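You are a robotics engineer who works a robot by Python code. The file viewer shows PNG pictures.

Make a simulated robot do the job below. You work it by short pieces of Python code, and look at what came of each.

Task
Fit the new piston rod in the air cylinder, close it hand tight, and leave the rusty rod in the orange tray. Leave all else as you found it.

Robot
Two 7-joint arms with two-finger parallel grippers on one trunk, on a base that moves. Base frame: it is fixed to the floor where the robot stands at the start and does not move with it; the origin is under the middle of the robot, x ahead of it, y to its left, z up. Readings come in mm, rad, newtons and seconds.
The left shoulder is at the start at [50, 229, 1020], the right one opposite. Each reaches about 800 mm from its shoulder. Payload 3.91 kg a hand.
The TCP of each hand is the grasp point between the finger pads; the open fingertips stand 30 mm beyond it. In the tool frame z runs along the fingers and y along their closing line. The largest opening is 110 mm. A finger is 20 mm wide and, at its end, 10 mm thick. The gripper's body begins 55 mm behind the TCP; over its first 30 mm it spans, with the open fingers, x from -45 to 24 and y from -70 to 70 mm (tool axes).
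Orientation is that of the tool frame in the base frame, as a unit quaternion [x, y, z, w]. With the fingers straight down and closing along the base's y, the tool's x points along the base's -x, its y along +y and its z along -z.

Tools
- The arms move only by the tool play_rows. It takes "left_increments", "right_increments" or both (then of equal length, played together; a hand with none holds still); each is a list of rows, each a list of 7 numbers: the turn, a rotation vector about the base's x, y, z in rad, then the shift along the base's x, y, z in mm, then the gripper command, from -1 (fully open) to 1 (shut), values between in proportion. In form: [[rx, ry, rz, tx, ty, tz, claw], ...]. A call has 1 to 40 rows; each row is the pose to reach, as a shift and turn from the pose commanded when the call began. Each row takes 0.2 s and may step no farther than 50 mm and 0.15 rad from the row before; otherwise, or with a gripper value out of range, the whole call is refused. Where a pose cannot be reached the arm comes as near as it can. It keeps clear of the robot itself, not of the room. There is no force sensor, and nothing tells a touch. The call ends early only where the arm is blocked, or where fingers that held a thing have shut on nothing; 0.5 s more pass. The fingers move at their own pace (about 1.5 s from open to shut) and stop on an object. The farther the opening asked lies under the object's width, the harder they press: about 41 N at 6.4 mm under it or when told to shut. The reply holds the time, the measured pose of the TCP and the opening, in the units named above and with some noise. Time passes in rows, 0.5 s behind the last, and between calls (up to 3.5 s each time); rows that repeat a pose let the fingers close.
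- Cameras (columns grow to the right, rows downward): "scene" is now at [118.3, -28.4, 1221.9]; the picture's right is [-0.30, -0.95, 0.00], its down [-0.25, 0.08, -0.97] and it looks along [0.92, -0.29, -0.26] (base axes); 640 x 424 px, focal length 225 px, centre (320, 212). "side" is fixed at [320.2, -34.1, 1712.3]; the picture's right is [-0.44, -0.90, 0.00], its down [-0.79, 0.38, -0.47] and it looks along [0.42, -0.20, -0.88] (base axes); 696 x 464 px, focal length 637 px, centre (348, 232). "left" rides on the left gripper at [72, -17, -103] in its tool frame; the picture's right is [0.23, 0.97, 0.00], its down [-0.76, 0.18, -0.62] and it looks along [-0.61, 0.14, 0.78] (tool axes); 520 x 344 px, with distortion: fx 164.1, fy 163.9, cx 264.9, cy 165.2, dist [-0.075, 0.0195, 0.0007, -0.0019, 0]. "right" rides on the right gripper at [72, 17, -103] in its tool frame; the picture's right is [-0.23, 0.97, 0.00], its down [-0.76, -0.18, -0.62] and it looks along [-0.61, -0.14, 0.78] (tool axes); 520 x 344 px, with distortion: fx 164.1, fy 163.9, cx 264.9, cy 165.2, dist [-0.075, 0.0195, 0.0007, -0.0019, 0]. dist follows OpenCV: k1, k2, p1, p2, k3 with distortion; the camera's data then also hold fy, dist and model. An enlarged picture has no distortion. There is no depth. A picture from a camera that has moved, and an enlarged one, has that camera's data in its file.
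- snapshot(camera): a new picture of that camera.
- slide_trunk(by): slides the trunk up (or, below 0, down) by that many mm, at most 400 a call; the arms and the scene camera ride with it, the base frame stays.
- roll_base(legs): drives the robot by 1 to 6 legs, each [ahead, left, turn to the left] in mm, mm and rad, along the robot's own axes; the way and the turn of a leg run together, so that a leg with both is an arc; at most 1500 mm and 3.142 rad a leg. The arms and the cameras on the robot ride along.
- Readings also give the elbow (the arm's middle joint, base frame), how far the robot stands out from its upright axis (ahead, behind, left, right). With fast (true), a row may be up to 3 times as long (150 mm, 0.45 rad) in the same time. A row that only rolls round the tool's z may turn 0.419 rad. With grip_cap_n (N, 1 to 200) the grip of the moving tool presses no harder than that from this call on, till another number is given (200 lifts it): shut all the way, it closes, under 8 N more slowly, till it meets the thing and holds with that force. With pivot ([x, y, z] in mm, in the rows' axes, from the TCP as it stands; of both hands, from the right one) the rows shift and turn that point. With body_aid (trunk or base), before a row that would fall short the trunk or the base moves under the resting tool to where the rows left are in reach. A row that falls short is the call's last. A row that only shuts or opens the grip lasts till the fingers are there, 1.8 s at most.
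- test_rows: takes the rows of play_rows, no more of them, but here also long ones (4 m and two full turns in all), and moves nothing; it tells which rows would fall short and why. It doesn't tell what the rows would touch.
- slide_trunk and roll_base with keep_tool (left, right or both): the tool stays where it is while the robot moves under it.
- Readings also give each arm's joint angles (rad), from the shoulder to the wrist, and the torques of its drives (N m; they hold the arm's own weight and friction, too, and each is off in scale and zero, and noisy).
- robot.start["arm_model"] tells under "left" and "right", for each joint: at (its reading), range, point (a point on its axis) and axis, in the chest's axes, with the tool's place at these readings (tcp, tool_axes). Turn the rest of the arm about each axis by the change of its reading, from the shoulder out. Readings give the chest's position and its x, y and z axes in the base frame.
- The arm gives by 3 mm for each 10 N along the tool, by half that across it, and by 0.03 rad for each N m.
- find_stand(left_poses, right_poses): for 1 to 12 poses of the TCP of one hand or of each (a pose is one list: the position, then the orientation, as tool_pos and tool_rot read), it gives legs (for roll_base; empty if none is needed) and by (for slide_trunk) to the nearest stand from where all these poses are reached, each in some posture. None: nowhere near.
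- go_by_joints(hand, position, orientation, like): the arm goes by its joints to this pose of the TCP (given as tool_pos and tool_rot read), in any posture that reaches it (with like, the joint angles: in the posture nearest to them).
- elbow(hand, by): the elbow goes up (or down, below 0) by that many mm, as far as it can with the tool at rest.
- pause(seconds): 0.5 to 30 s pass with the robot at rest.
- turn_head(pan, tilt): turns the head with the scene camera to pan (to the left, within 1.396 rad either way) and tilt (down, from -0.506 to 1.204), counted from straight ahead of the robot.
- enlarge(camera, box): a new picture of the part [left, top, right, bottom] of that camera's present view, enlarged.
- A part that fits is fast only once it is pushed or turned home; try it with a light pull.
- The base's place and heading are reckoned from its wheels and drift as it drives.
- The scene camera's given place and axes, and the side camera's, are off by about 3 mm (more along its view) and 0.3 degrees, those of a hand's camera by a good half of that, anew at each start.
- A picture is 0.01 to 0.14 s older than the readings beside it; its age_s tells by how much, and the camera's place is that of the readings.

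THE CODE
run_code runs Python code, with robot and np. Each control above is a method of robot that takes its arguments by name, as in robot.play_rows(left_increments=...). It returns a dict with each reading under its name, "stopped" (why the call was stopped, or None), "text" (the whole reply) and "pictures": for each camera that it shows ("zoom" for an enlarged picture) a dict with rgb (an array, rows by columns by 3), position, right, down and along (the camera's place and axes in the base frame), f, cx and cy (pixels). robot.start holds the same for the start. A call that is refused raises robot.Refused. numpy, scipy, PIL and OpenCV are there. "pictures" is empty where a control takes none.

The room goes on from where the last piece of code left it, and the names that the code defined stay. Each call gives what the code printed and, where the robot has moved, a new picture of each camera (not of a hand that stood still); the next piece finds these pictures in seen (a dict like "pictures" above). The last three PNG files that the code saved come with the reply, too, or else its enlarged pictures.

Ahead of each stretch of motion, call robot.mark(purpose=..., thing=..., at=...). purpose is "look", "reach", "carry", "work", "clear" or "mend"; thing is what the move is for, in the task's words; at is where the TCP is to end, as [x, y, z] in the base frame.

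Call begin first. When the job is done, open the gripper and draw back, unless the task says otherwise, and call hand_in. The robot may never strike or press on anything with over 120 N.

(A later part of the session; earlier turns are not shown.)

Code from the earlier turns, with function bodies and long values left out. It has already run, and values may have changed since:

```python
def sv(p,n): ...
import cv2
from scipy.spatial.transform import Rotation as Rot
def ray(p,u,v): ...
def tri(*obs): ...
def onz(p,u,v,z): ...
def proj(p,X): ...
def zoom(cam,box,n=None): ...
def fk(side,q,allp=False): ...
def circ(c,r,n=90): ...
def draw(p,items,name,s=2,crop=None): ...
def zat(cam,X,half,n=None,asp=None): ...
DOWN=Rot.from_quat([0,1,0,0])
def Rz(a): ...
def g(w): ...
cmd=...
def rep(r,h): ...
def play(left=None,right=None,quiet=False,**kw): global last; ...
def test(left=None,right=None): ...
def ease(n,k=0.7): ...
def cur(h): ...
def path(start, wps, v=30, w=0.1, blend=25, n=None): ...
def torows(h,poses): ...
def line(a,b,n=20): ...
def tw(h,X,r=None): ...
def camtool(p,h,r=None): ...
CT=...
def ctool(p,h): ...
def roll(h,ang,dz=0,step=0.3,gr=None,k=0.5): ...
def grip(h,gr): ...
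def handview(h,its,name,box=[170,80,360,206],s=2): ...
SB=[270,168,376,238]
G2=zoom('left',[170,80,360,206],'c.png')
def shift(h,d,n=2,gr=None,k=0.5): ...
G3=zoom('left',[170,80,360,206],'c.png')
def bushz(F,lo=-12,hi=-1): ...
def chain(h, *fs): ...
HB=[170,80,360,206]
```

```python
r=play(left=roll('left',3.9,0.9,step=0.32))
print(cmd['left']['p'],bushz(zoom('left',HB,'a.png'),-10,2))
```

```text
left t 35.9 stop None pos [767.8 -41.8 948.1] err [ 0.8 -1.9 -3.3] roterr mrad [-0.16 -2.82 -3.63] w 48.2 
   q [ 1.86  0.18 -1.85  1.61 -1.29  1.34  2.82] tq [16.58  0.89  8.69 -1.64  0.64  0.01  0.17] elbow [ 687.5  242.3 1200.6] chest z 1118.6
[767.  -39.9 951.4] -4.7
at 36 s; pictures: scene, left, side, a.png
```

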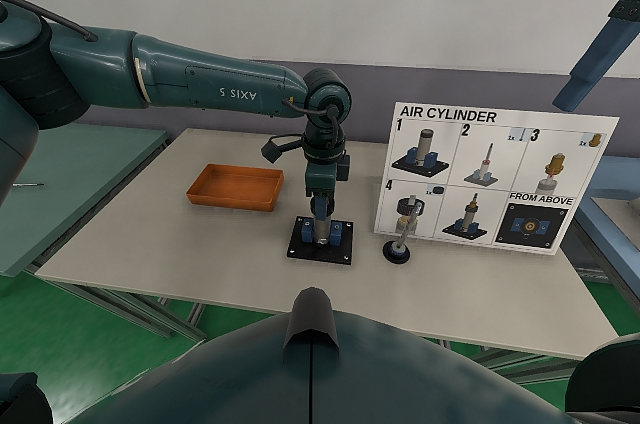

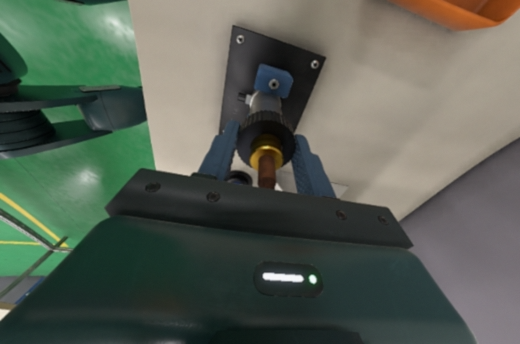

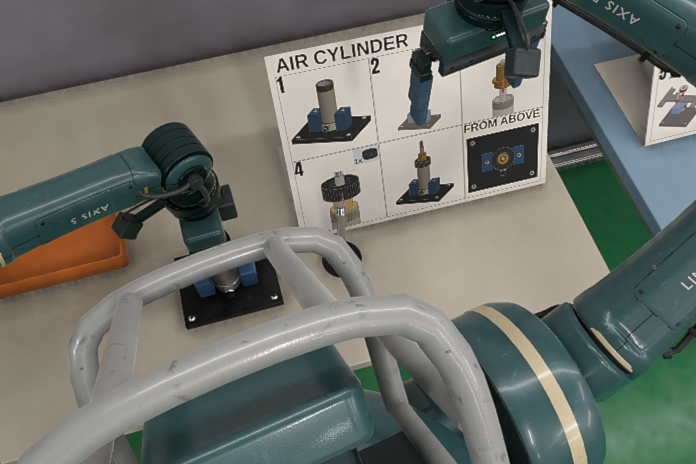

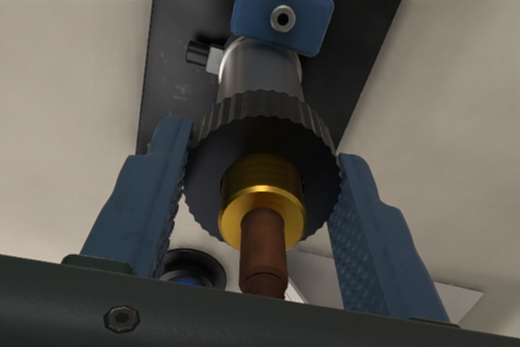

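```python
r=play(left=chain('left',lambda:shift('left',[0,0,-3.2],n=1),lambda:grip('left',g(62)),lambda:roll('left',-5.7,-0.5,step=0.34),lambda:grip('left',1)))
print(cmd['left']['p'],bushz(zoom('left',HB,'b.png')))
r=play(left=chain('left',lambda:roll('left',2.3,3.6,step=0.3)))
print(bushz(zoom('left',HB,'a.png'),-9,3))
Sb=zoom('scene',SB,'c.png')
```

```text
left t 41.2 stop None pos [767.7 -41.7 947.6] err [ 0.7 -1.8 -0.1] roterr mrad [-1.05 -1.71 -5.54] w 48.6 
   q [ 1.64  0.21 -1.59  1.6  -1.5   1.56 -2.85] tq [13.58  0.55  6.5  -0.66  0.04 -0.03  0.07] elbow [ 696.2  250.8 1140.5] chest z 1120.3
[767.  -39.9 947.7] -5.7
left t 43.2 stop None pos [767.5 -41.8 951.5] err [ 0.5 -1.9  0.2] roterr mrad [ 2.78 -0.52  0.97] w 48.6 
   q [ 1.7   0.2  -1.65  1.6  -1.45  1.51 -0.55] tq [14.    0.38  6.73 -1.29  0.05  0.02  0.04] elbow [ 695.1  247.7 1161.2] chest z 1120.2
-2.3
at 43 s; pictures: scene, left, side, b.png, a.png, c.png
```

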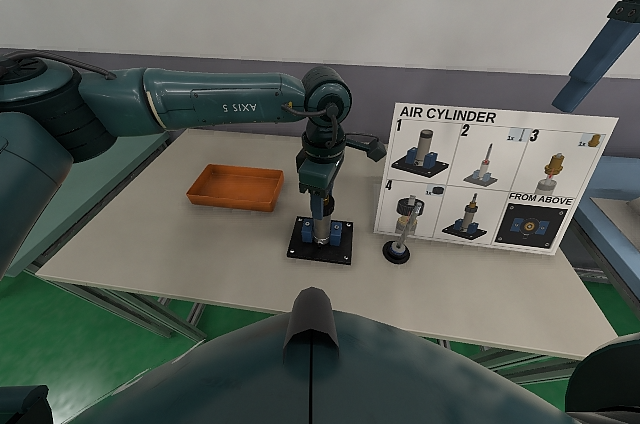

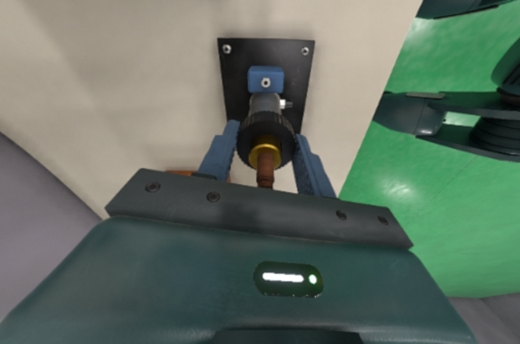

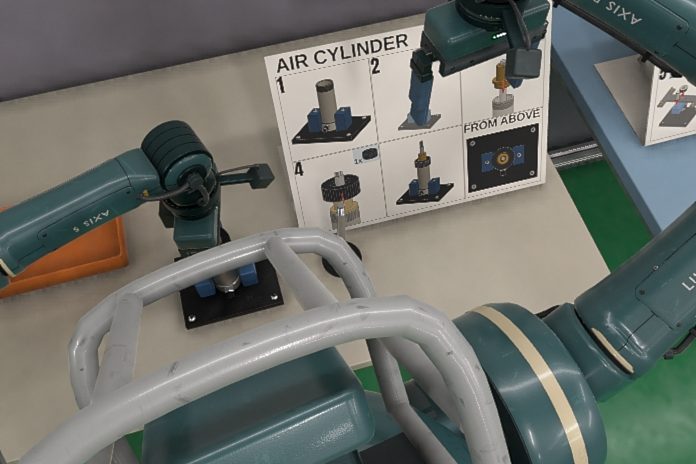

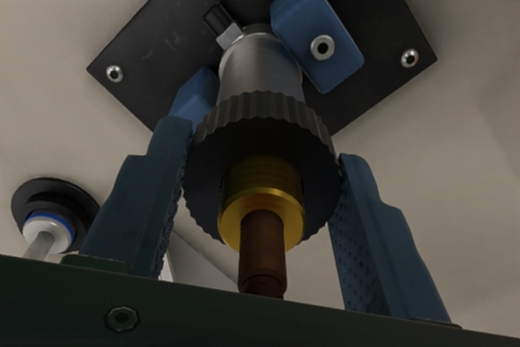

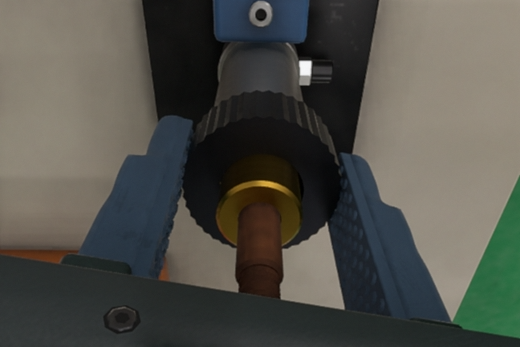

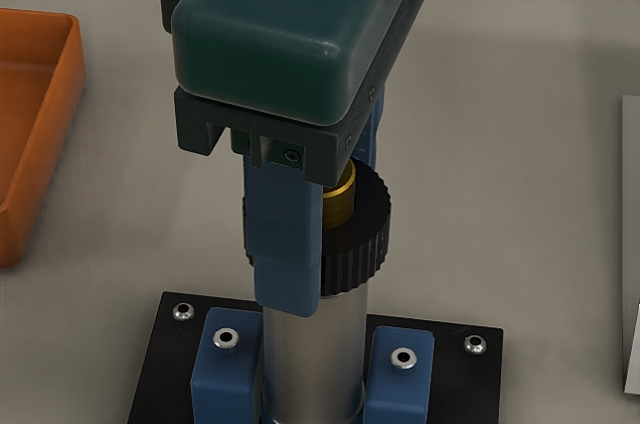

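```python
AX=np.array([767.6,-40.0])
NUT=np.array([740.,175.]);YN=1.5
pl=chain('left',lambda:shift('left',[0.6,-0.1,28],n=4,k=0.3),lambda:path(cur('left'),[([*AX,1060],None,None),([*NUT,1000],Rz(YN)*DOWN,None),([*NUT,840],None,None)],v=28,blend=22))
print(np.array([p for p,_,_ in pl]))
AXR=np.array([767.5,-41.5])
pr=[cur('right')]*(len(pl)-14)+path(cur('right'),[([*AXR+[-10,-40],1110],Rz(0.0)*DOWN,g(55)),([*AXR,1035],None,g(45))],n=14,blend=40)
test(left=pl,right=pr)
```

```text
[[ 767.13  -39.92  957.51]
 [ 767.3   -39.95  965.3 ]
 [ 767.47  -39.98  973.09]
 [ 767.6   -40.    979.3 ]
 [ 767.6   -40.    990.77]
 [ 767.6   -40.   1008.21]
 [ 767.6   -40.   1030.82]
 [ 766.97  -35.09 1051.3 ]
 [ 764.12  -12.87 1052.43]
 [ 760.02   19.02 1043.53]
 [ 755.69   52.81 1034.1 ]
 [ 751.2    87.75 1024.35]
 [ 746.67  123.06 1014.5 ]
 [ 742.24  157.55 1004.4 ]
 [ 740.06  174.53  982.08]
 [ 740.    175.    949.08]
 [ 740.    175.    918.51]
 [ 740.    175.    891.52]
 [ 740.    175.    868.91]
 [ 740.    175.    851.47]
 [ 740.    175.    840.  ]]
right hand would fall short: row 16, 17, 18, 19, 20, 21 (row 16: joint 2 at its end (1 is at the shoulder); short by 28.0 mm and 0.0 rad; the last pose is in reach with the trunk moved by -200.0 mm; with body_aid the robot looks for a place from which the rows are in reach)
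at 43 s; pictures: scene, side
```

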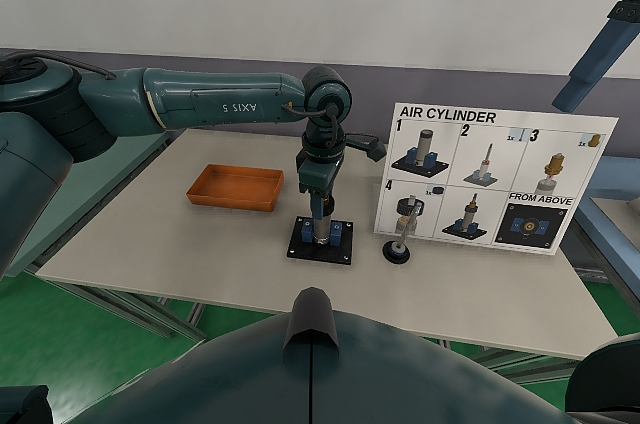

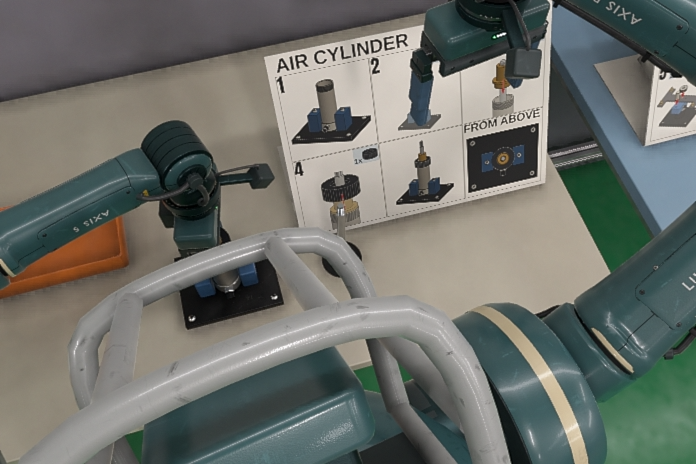

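```python
def slant(az,beta):
    # fingers point along azimuth az, beta below the horizontal, camera on top
    a=np.array([np.cos(az),np.sin(az),0]);up=np.array([0,0,1.])
    z=a*np.cos(beta)-up*np.sin(beta);x=a*np.sin(beta)+up*np.cos(beta)
    return Rot.from_matrix(np.stack([x,np.cross(z,x),z],1))
for az in (55,65,75,85):
  for be in (35,42):
    RB=slant(np.radians(az),np.radians(be));zb=RB.apply([0,0,1])
    PB=np.array([*AXR,943])-19*zb
    pr=path(cur('right'),[(PB-60*zb,RB,g(45))],n=len(pl))+[(PB,RB,g(45)),(PB+[0,0,95],RB,g(45)),(PB+[-90,-270,150],RB,g(45))]
    print(az,be,end=' ');test(left=pl,right=pr)
```

```text
55 35 every row is in reach
55 42 every row is in reach
65 35 every row is in reach
65 42 every row is in reach
75 35 every row is in reach
75 42 every row is in reach
85 35 every row is in reach
85 42 every row is in reach
at 43 s; pictures: scene, side
```

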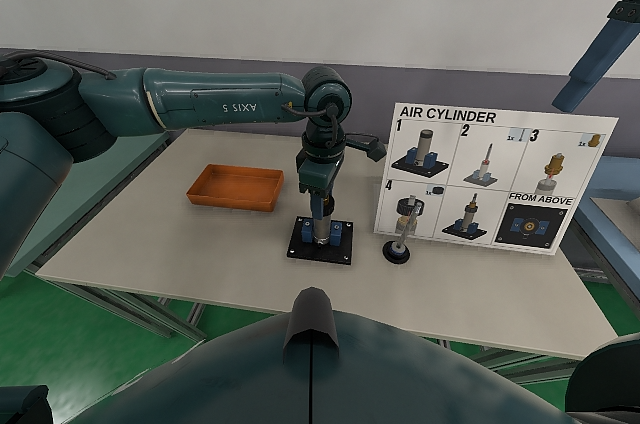

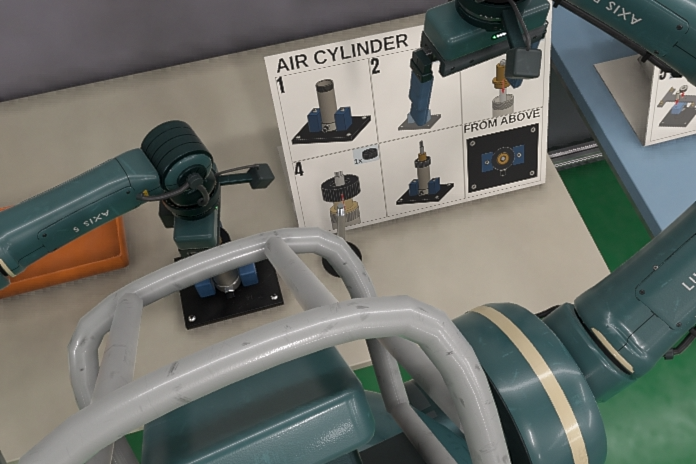

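```python
RB=slant(np.radians(65),np.radians(40));zb=RB.apply([0,0,1])
PB=np.array([*AXR,943])-19*zb
pr=[cur('right')]*3+path(cur('right'),[(PB-45*zb,RB,g(45))],n=len(pl)-3)
print(max((b[1]*a[1].inv()).magnitude() for a,b in zip(pr,pr[1:])))
if max((b[1]*a[1].inv()).magnitude() for a,b in zip(pr,pr[1:]))>0.148:
    pl=chain('left',lambda:shift('left',[0.6,-0.1,28],n=4,k=0.3),lambda:path(cur('left'),[([*AX,1060],None,None),([*NUT,1000],Rz(YN)*DOWN,None),([*NUT,840],None,None)],n=19,blend=22))
    pr=[cur('right')]*3+path(cur('right'),[(PB-45*zb,RB,g(45))],n=len(pl)-3)
print(np.array([np.r_[a[0],b[0]] for a,b in zip(pl,pr)]))
robot.mark(purpose='carry',thing='cap nut of the air cylinder',at=[*NUT,831])
r=play(left=pl,right=pr)
Ra=zoom('right',[170,60,360,186],'a.png')
Sn=zat('scene',[*NUT,820],36,'b.png')
Sb=zoom('scene',SB,'c.png')
```

```text
0.15862255680414464
[[ 767.13  -39.92  957.51  684.5  -352.8  1189.9 ]
 [ 767.3   -39.95  965.3   684.5  -352.8  1189.9 ]
 [ 767.47  -39.98  973.09  684.5  -352.8  1189.9 ]
 [ 767.6   -40.    979.3   685.75 -347.44 1185.77]
 [ 767.6   -40.    989.27  687.59 -339.56 1179.69]
 [ 767.6   -40.   1004.08  689.95 -329.44 1171.89]
 [ 767.6   -40.   1023.17  692.77 -317.36 1162.57]
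 [ 767.46  -38.89 1044.49  695.98 -303.6  1151.96]
 [ 765.94  -27.07 1054.76  699.52 -288.43 1140.27]
 [ 762.64   -1.39 1049.22  703.32 -272.15 1127.71]
 [ 758.9    27.76 1041.09  707.32 -255.02 1114.51]
 [ 754.98   58.27 1032.58  711.45 -237.33 1100.87]
 [ 750.96   89.6  1023.83  715.64 -219.37 1087.02]
 [ 746.91  121.2  1015.01  719.83 -201.4  1073.17]
 [ 742.88  152.53 1006.27  723.96 -183.71 1059.53]
 [ 740.33  172.42  989.61  727.96 -166.59 1046.32]
 [ 740.    175.    961.09  731.76 -150.3  1033.77]
 [ 740.    175.    932.59  735.3  -135.14 1022.08]
 [ 740.    175.    906.66  738.51 -121.37 1011.46]
 [ 740.    175.    883.87  741.33 -109.29 1002.15]
 [ 740.    175.    864.78  743.69  -99.17  994.34]
 [ 740.    175.    849.97  745.53  -91.29  988.27]
 [ 740.    175.    840.    746.78  -85.93  984.14]]
left t 48.3 stop None pos [740.  172.7 839.7] err [ 0.  -2.3 -0.3] roterr mrad [ 0.1   2.83 -1.36] w 48.6 
   q [ 1.51  0.87 -1.8   2.   -1.73  1.34 -0.48] tq [11.26  0.16  6.01  0.1   0.01 -0.07  0.06] elbow [ 604.8  429.2 1101.6] chest z 1120.3
right t 48.3 stop None pos [745.8 -85.6 985.1] err [-0.98  0.33  0.96] roterr mrad [ 0.12  2.64 -4.43] w 44.9 
   q [-0.75  2.52  0.56  2.25 -0.11 -0.02 -1.12] tq [ 9.54  2.64  4.61 -2.44 -0.04 -0.34  0.02] elbow [ 574.6 -421.7 1297.2] chest z 1120.3
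at 48 s; pictures: scene, right, left, side, a.png, b.png, c.png
```

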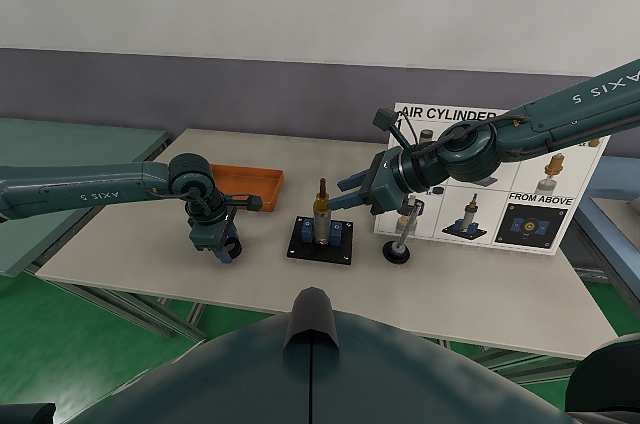

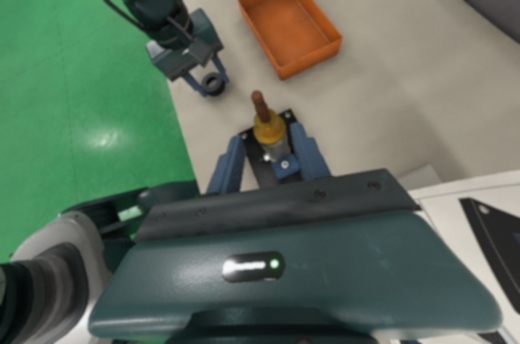

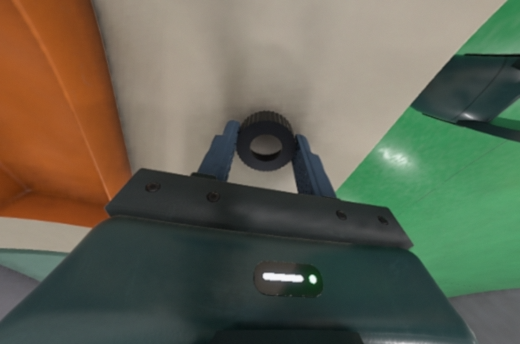

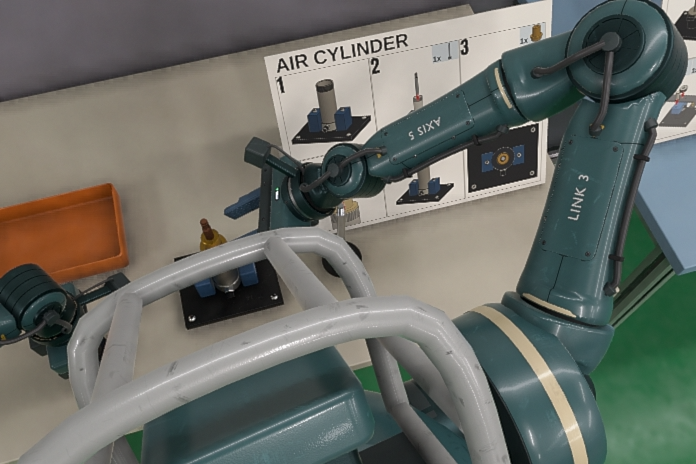

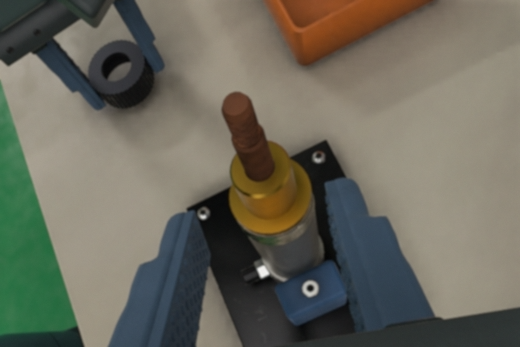

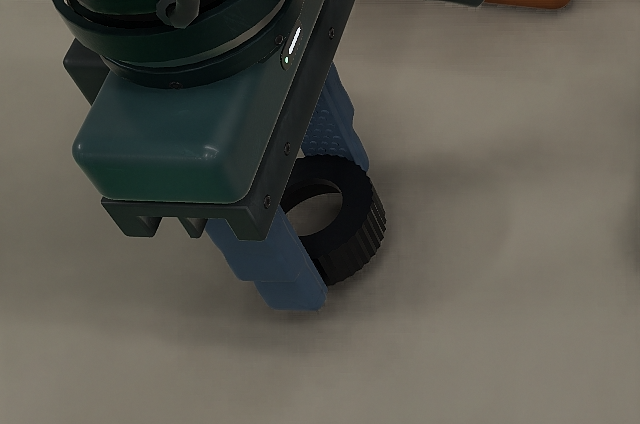

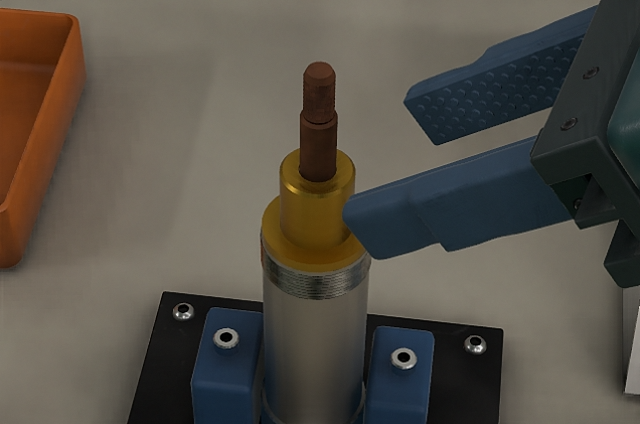

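```python
REF_S=Sb; REF_D=zoom('side',[150,195,266,272])
def fingers(w):
    w=w/2
    return [np.vstack([line([10,s*w,-50],[10,s*w,30],41),line([-10,s*w,-50],[-10,s*w,30],41),line([-10,s*w,30],[10,s*w,30],11),line([10,s*w,30],[10,s*(w+10),30],6)]) for s in (-1,1)]
def tot(h,X): return cmd[h]['R'].inv().apply(np.array(X,float)-cmd[h]['p'])
x,y=AXR
it=[circ([x,y,995],5,20),circ([x,y,953],12.7,40),circ([x,y,926],19,60)]
Rb=zoom('right',[205,85,335,171])
draw(ctool(Rb,'right'),[tot('right',X) for X in it]+fingers(45),'a.png',s=3)
x,y=766.8,-39.7
it=[circ([x,y,995],5,20),circ([x,y,953],12.7,40),circ([x,y,926],19,60),circ([x,y,922],19.5,60)]
draw(Sb,it+[tw('right',X) for X in fingers(45)],'b.png',s=2)
NH=zoom('left',[215,100,319,169])
draw(ctool(NH,'left'),[circ([0,0,13.6],25,60),circ([0,0,13.6],13.5,40),circ([0,0,31.6],25,60)]+fingers(48.6),'c.png')
```

```text
at 48 s; pictures: a.png, b.png, c.png
```

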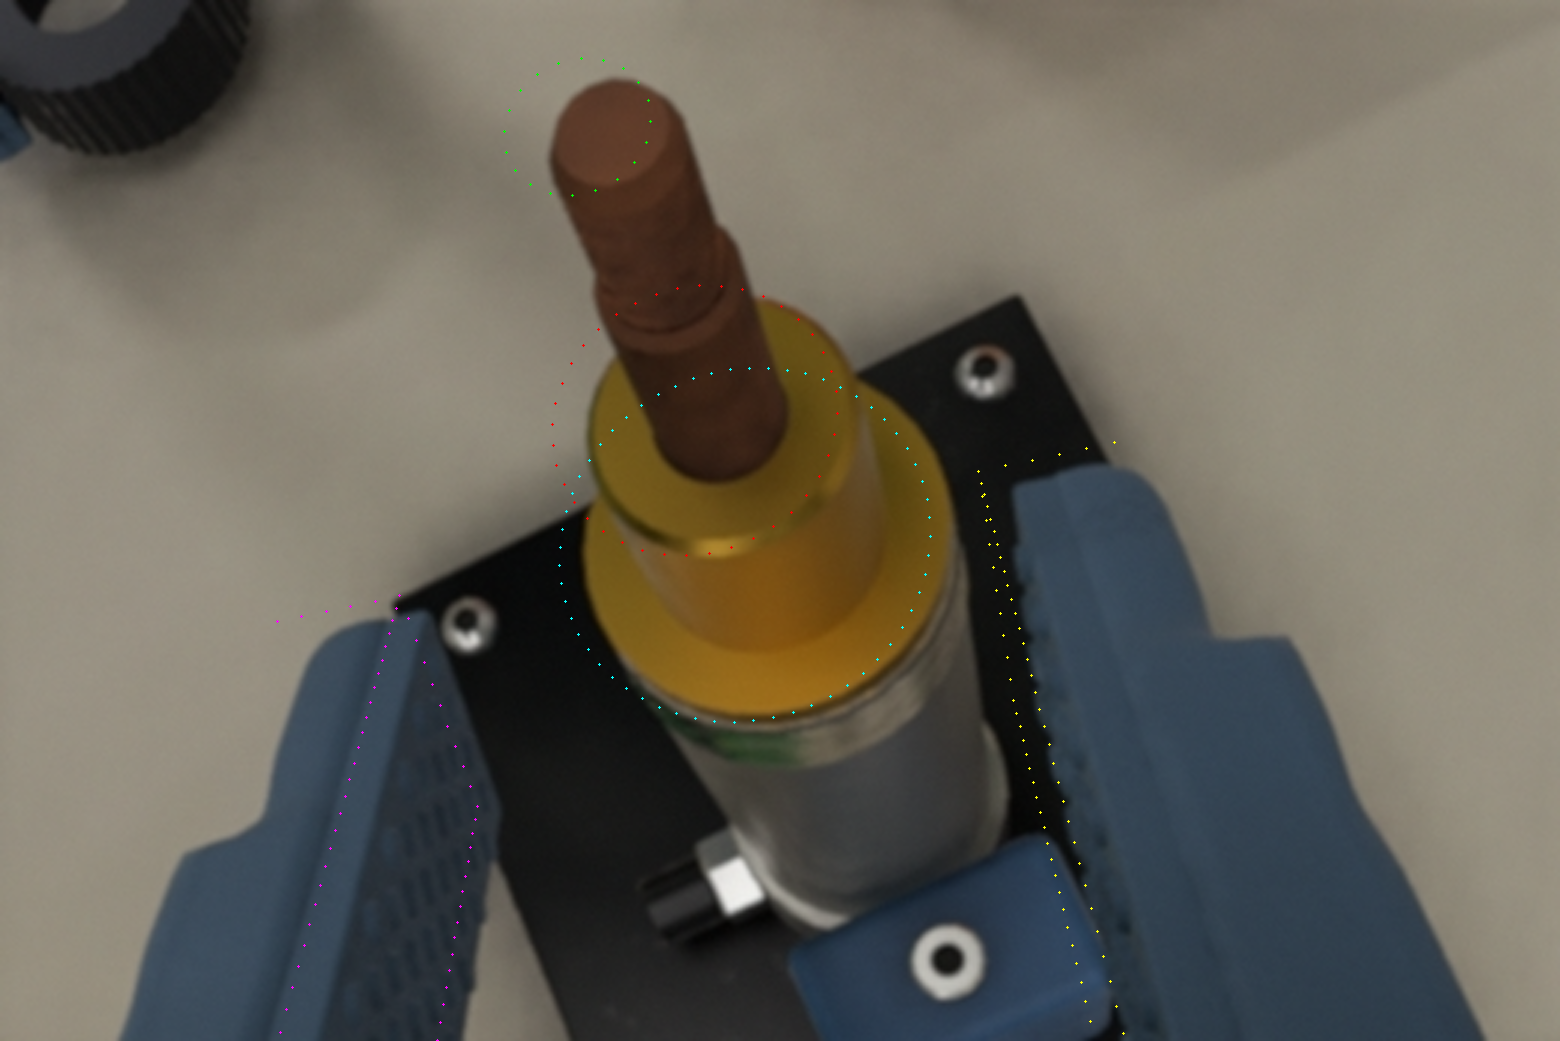

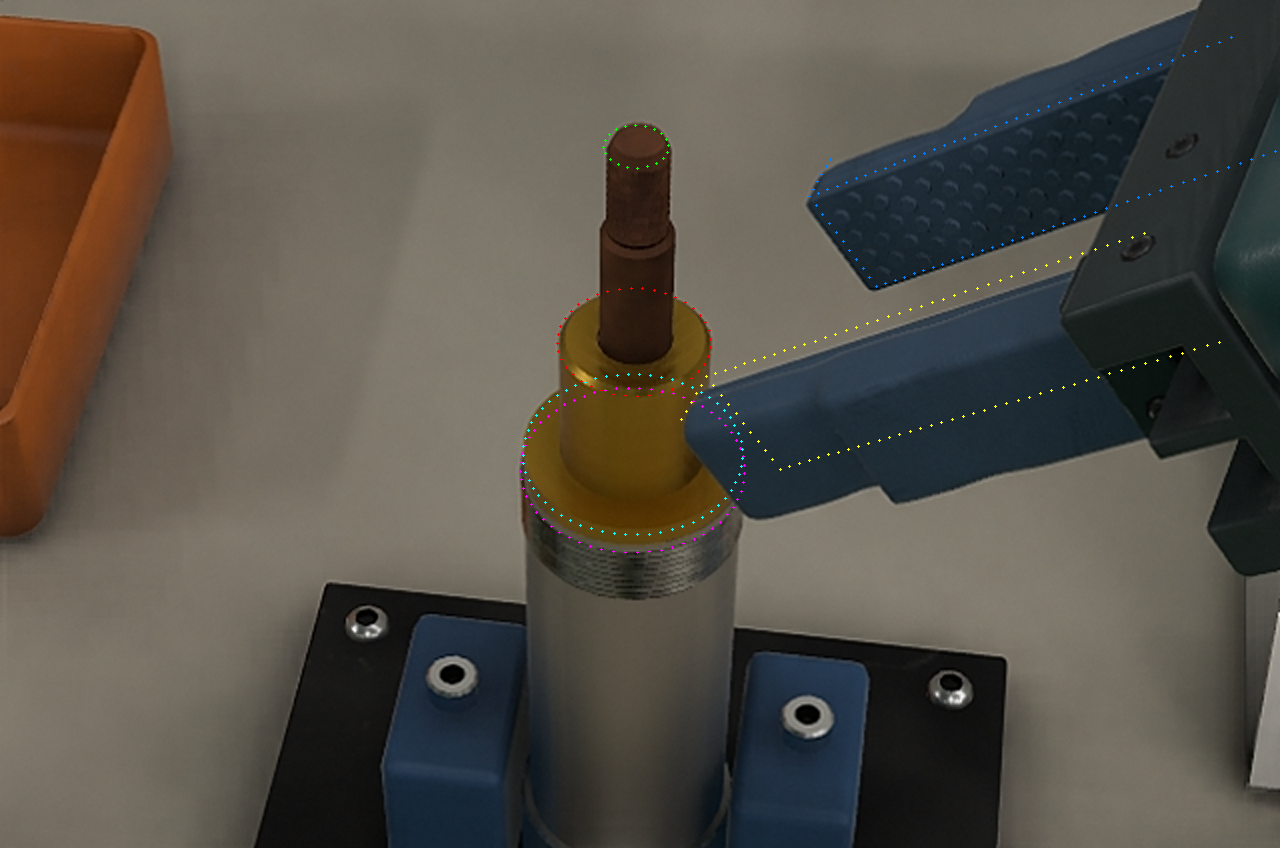

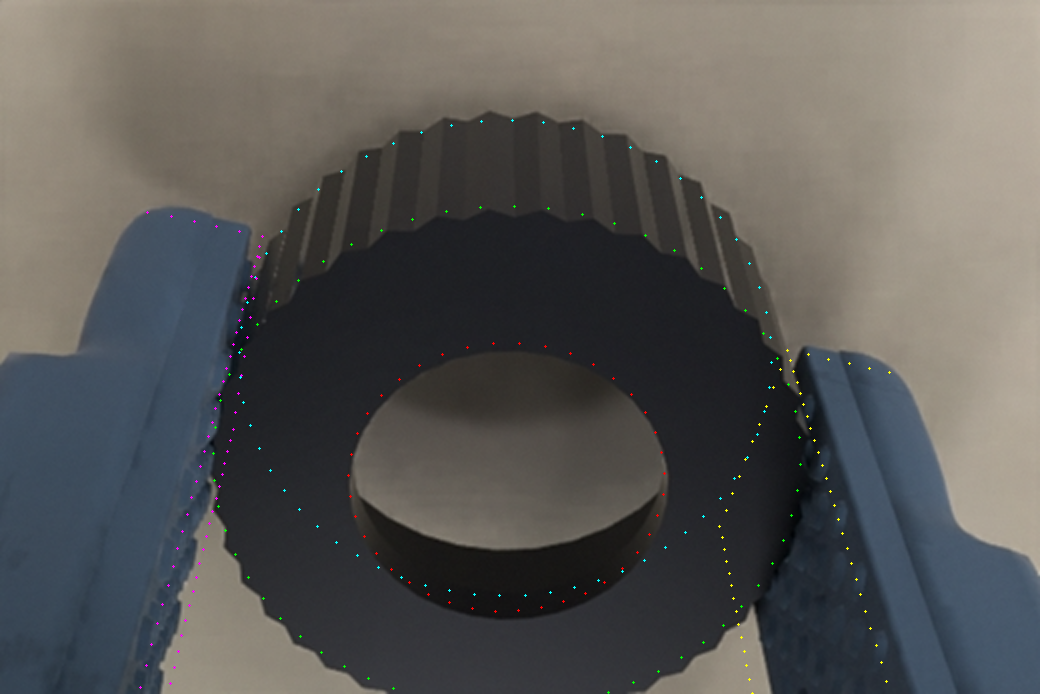

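```python
CT['right']['position']=np.array([72.8,14.6,-105.0])
pl=path(cur('left'),[([*NUT,831],None,None)],n=5)
pr=path(cur('right'),[(PB,RB,g(42))],n=5)
r=play(left=pl,right=pr)
x,y=AXR
it=[circ([x,y,995],5,20),circ([x,y,953],12.7,40),circ([x,y,925],19,60)]
Rb=zoom('right',[205,85,335,171])
draw(ctool(Rb,'right'),[tot('right',X) for X in it]+fingers(42),'a.png',s=2)
Sn=zat('scene',[*NUT,820],36,'b.png')
Sb=zoom('scene',SB,'c.png')
```

```text
left t 49.5 stop None pos [740.6 173.5 830.9] err [ 0.6 -1.5 -0.1] roterr mrad [0.1  2.83 0.1 ] w 48.6 
   q [ 1.49  0.87 -1.8   1.99 -1.74  1.33 -0.49] tq [11.69  0.28  5.65  0.53 -0.1   0.01  0.12] elbow [ 603.6  430.7 1096.4] chest z 1119.1
right t 49.5 stop None pos [762.2 -54.9 955.2] err [ 0.85 -0.21 -0.01] roterr mrad [-4.36  2.93 -6.38] w 42.0 
   q [-0.96  2.57  0.7   2.16  0.52 -0.12 -1.78] tq [10.14  1.07  5.65 -1.88 -0.26  0.1   0.05] elbow [ 615.  -409.2 1259.8] chest z 1119.1
at 50 s; pictures: scene, right, left, side, a.png, b.png, c.png
```

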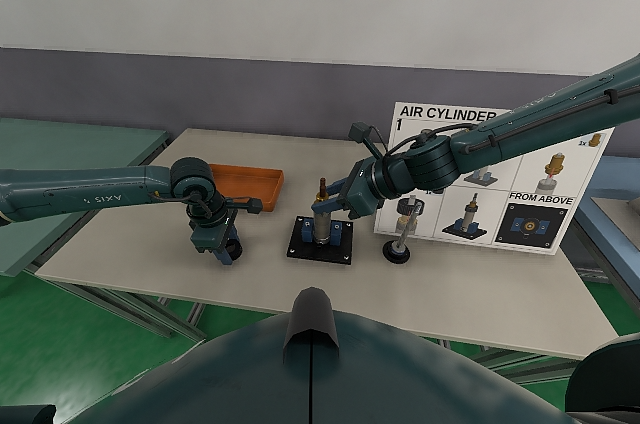

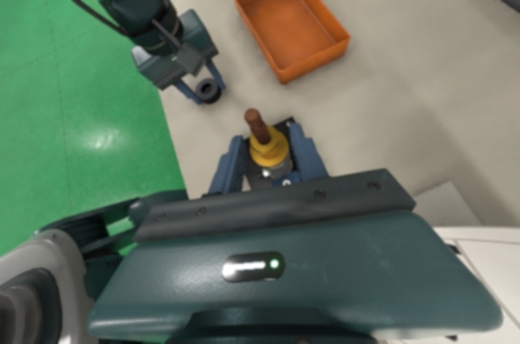

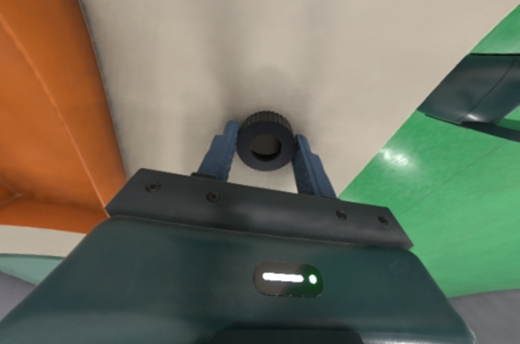

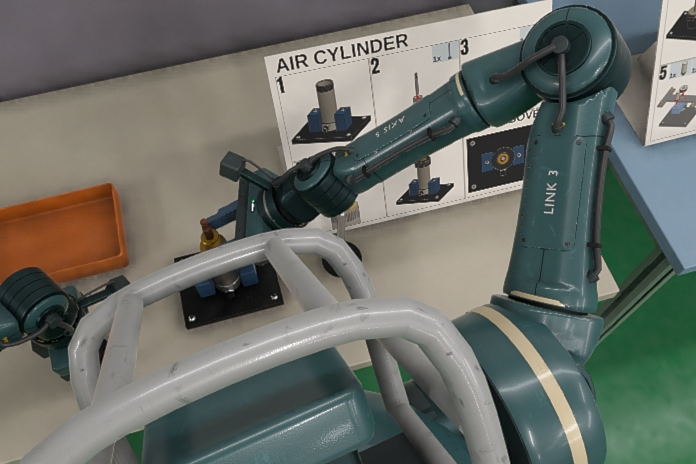

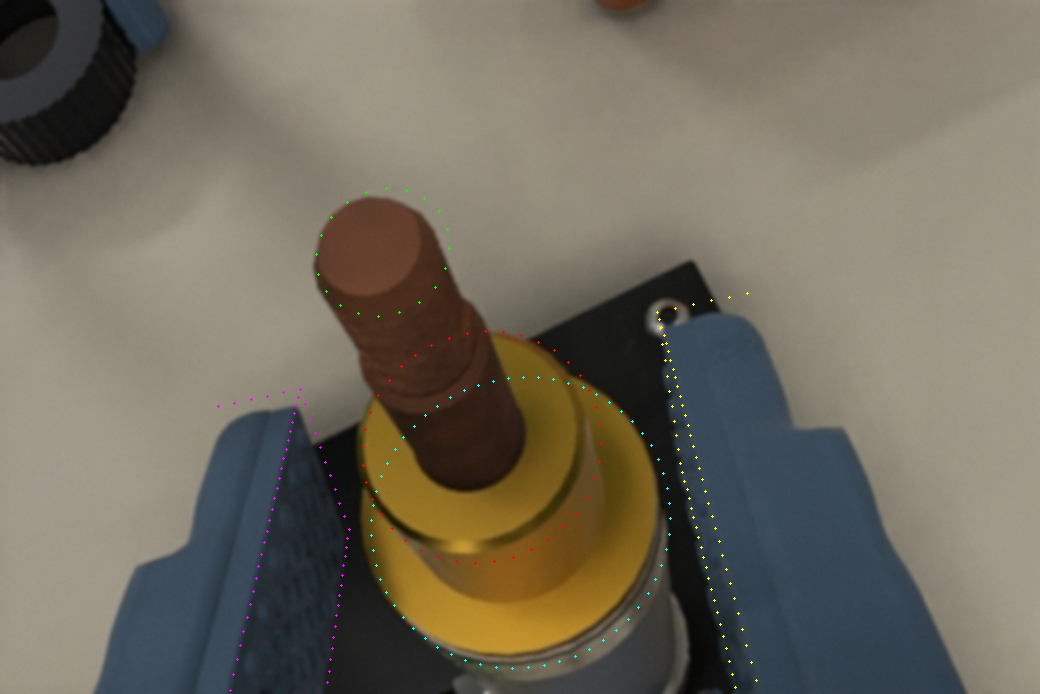

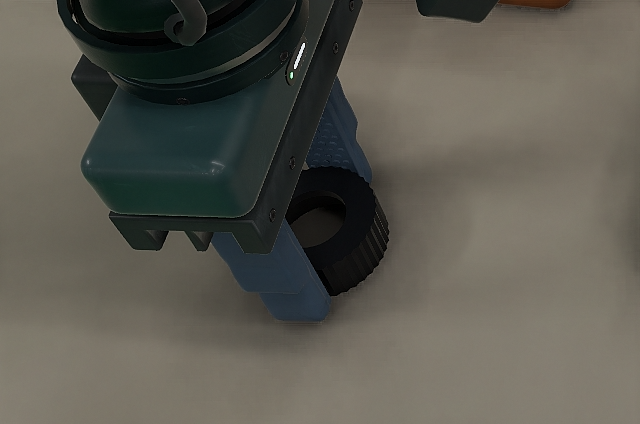

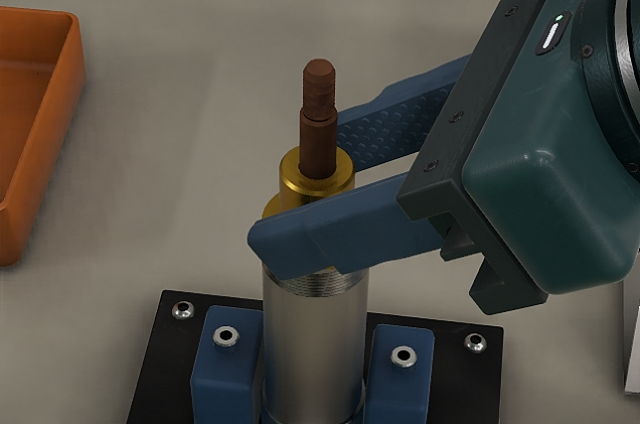

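```python
PB=PB-0.7*RB.apply([0,1,0])
pl=path(cur('left'),[([*NUT,827.5],None,None)],n=4)
pr=[(PB,RB,1.)]*4
r=play(left=pl,right=pr)
Rb=zoom('right',[205,85,335,171],'a.png')
Sn=zat('scene',[*NUT,820],36,'b.png')
```

```text
left t 50.7 stop None pos [741.4 171.9 830.7] err [ 1.4 -3.1  3.2] roterr mrad [ 0.1   2.83 -1.36] w 48.6 
   q [ 1.49  0.87 -1.8   1.99 -1.74  1.33 -0.49] tq [ 8.75 -0.17  4.44 -0.42 -0.26 -0.5   0.05] elbow [ 604.4  431.1 1096.6] chest z 1119.1
right t 50.7 stop None pos [761.  -53.4 954.5] err [ 0.29  1.   -0.71] roterr mrad [-2.12  1.21 -3.62] w 35.6 
   q [-0.96  2.57  0.7   2.16  0.52 -0.12 -1.78] tq [ 9.98  2.34  5.93 -1.36 -0.19  0.44  0.  ] elbow [ 612.8 -410.8 1262.4] chest z 1119.1
at 51 s; pictures: scene, right, side, a.png, b.png
```

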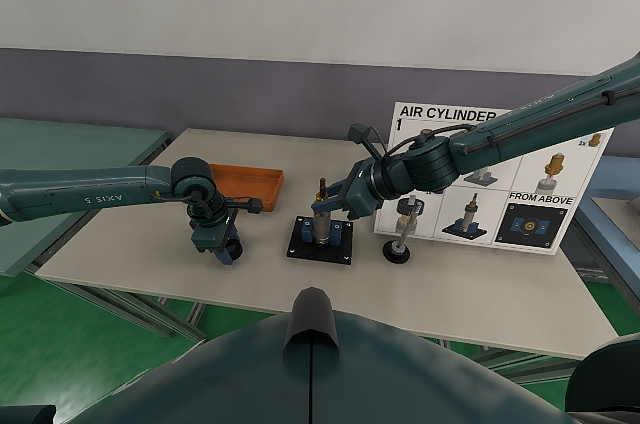

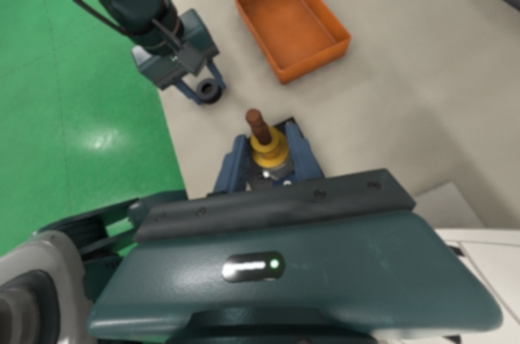

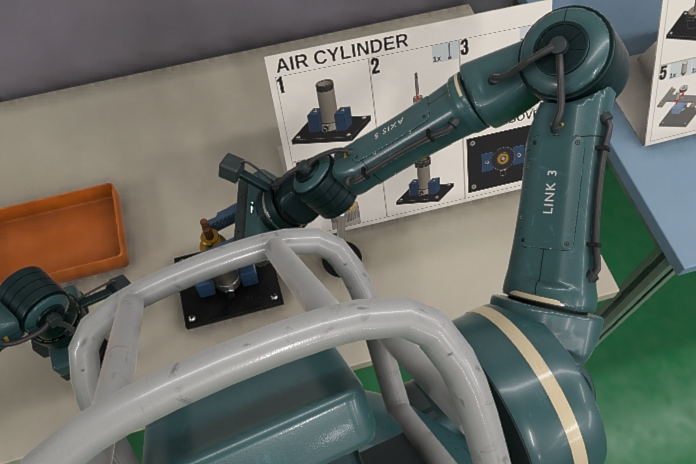

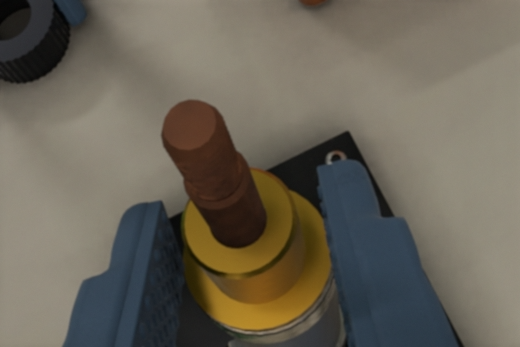

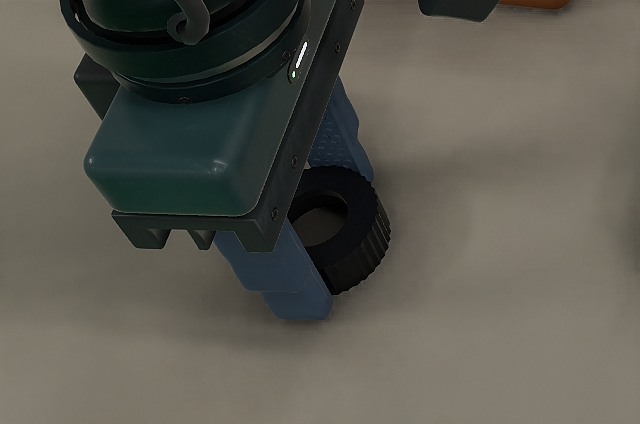

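```python
Sb=zoom('scene',SB)
x,y=766.8,-39.7
it=[circ([x,y,995],5,20),circ([x,y,953],12.7,40),circ([x,y,925],19,60),circ([x,y,922],19.5,60)]
draw(Sb,it+[tw('right',X) for X in fingers(36)],'b.png',s=2)
print(tw('right',[[-10,18,30],[-10,-18,30]]))
D=zoom('side',[160,195,276,272],'a.png')
```

```text
[[784.3  -46.15 927.51]
 [751.73 -30.81 927.52]]
at 51 s; pictures: b.png, a.png
```

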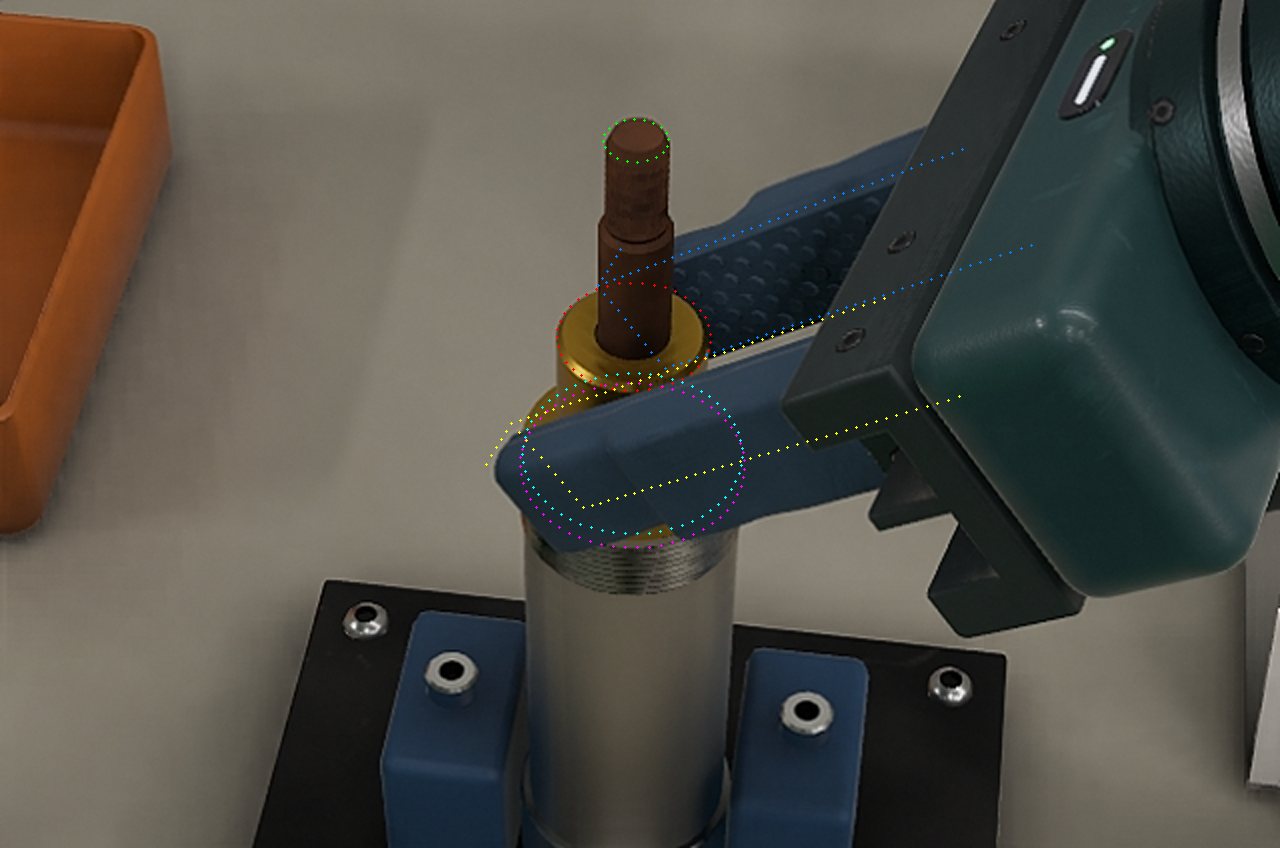

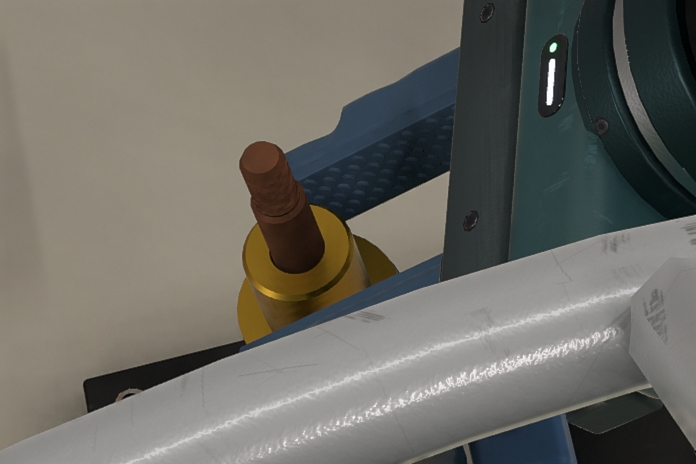

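```python
PB=PB+[0,0,4.5]
robot.mark(purpose='mend',thing='guide bush of the air cylinder',at=list(map(float,PB)))
RL=cmd['left']['R']
pl=[(np.array([*NUT,830.5]),RL,1.),(np.array([*NUT,830.5]),RL,g(66)),(np.array([*NUT,830.5]),RL,g(66)),(np.array([*NUT,830.5]),RL,g(66))]
pr=[(PB-[0,0,4.5],RB,g(42)),(PB-[0,0,4.5],RB,g(42)),(PB,RB,g(42)),(PB,RB,1.)]
r=play(left=pl,right=pr)
Rb=zoom('right',[205,85,335,171],'a.png');RB_SEAT=Rb
NH2=zoom('left',[215,100,319,169],'b.png')
Sb=zoom('scene',SB,'c.png')
```

```text
left t 52.2 stop None pos [741.4 171.9 830.8] err [ 1.4 -3.1  0.3] roterr mrad [ 0.1   2.83 -1.36] w 66.0 
   q [ 1.5   0.86 -1.81  1.98 -1.74  1.32 -0.49] tq [11.38  1.01  5.83  0.41 -0.05 -0.07  0.08] elbow [ 605.7  429.2 1102.4] chest z 1121.4
right t 52.2 stop None pos [761.4 -55.  960.4] err [ 0.69 -0.6   0.69] roterr mrad [-2.12  1.21 -3.62] w 23.7 
   q [-0.94  2.57  0.7   2.17  0.52 -0.12 -1.77] tq [10.24  2.09  4.99 -1.82 -0.14  0.23 -0.01] elbow [ 609.2 -407.9 1265.1] chest z 1121.4
at 52 s; pictures: scene, right, left, side, a.png, b.png, c.png
```

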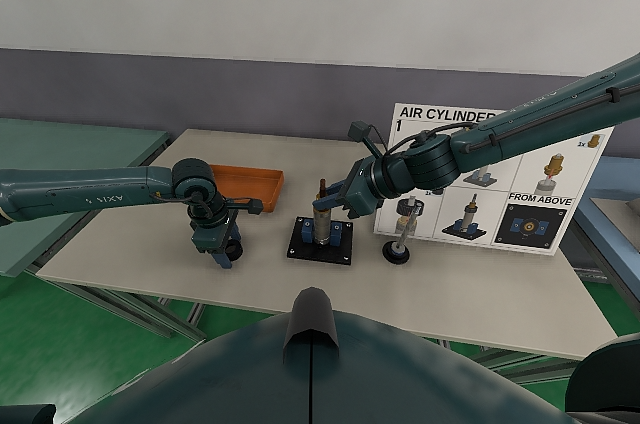

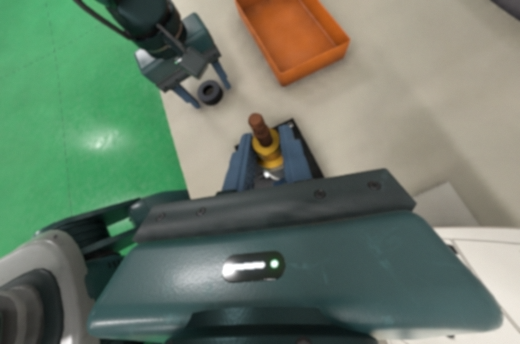

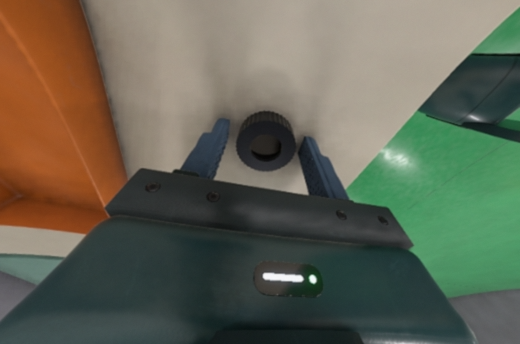

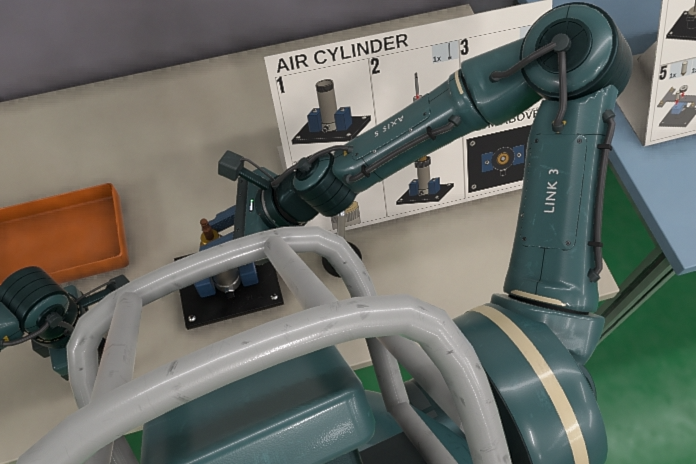

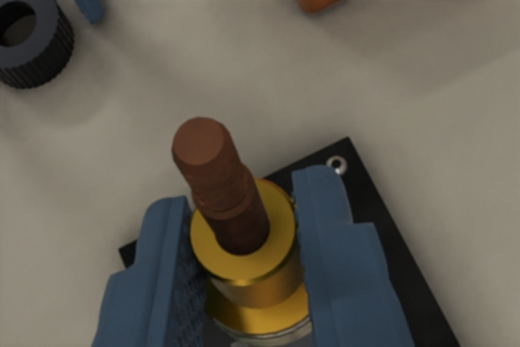

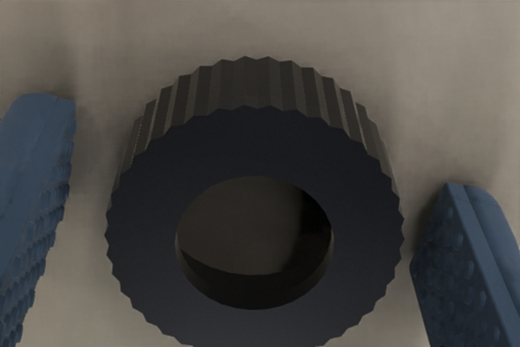

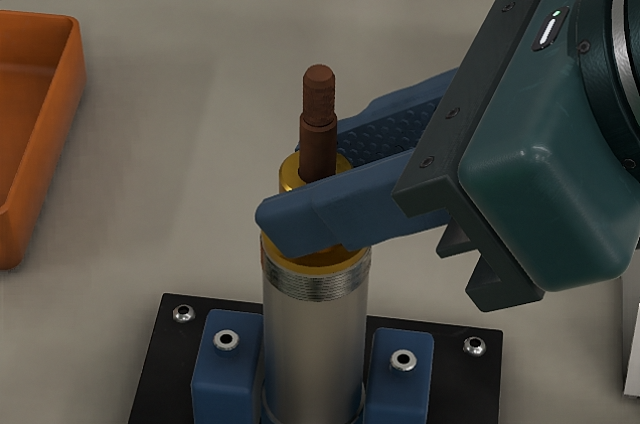

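```python
robot.mark(purpose='work',thing='guide bush of the air cylinder',at=list(map(float,PB+[0,0,92])))
r=play(left=shift('left',[0,0,50],n=5),right=shift('right',[0,0,20],n=5))
Rb=zoom('right',[205,85,335,171],'a.png');RB_20=Rb
Sb=zoom('scene',SB,'c.png');SB_20=Sb
```

```text
left t 53.6 stop None pos [740.7 173.1 881.5] err [ 0.7 -1.9  1. ] roterr mrad [ 0.1   2.83 -1.36] w 66.0 
   q [ 1.59  0.89 -1.76  2.03 -1.64  1.41 -0.49] tq [11.36 -0.22  5.96 -0.35  0.03  0.    0.06] elbow [ 603.   435.  1119.4] chest z 1119.4
right t 53.6 stop None pos [760.6 -55.3 980.3] err [-0.11 -0.9   0.59] roterr mrad [-2.12  1.21 -3.62] w 23.7 
   q [-0.88  2.56  0.7   2.17  0.93 -0.1  -2.14] tq [ 9.99  1.54  6.09 -2.54 -0.28  0.52  0.04] elbow [ 599.9 -409.5 1277.8] chest z 1119.4
at 54 s; pictures: scene, right, left, side, a.png, c.png
```

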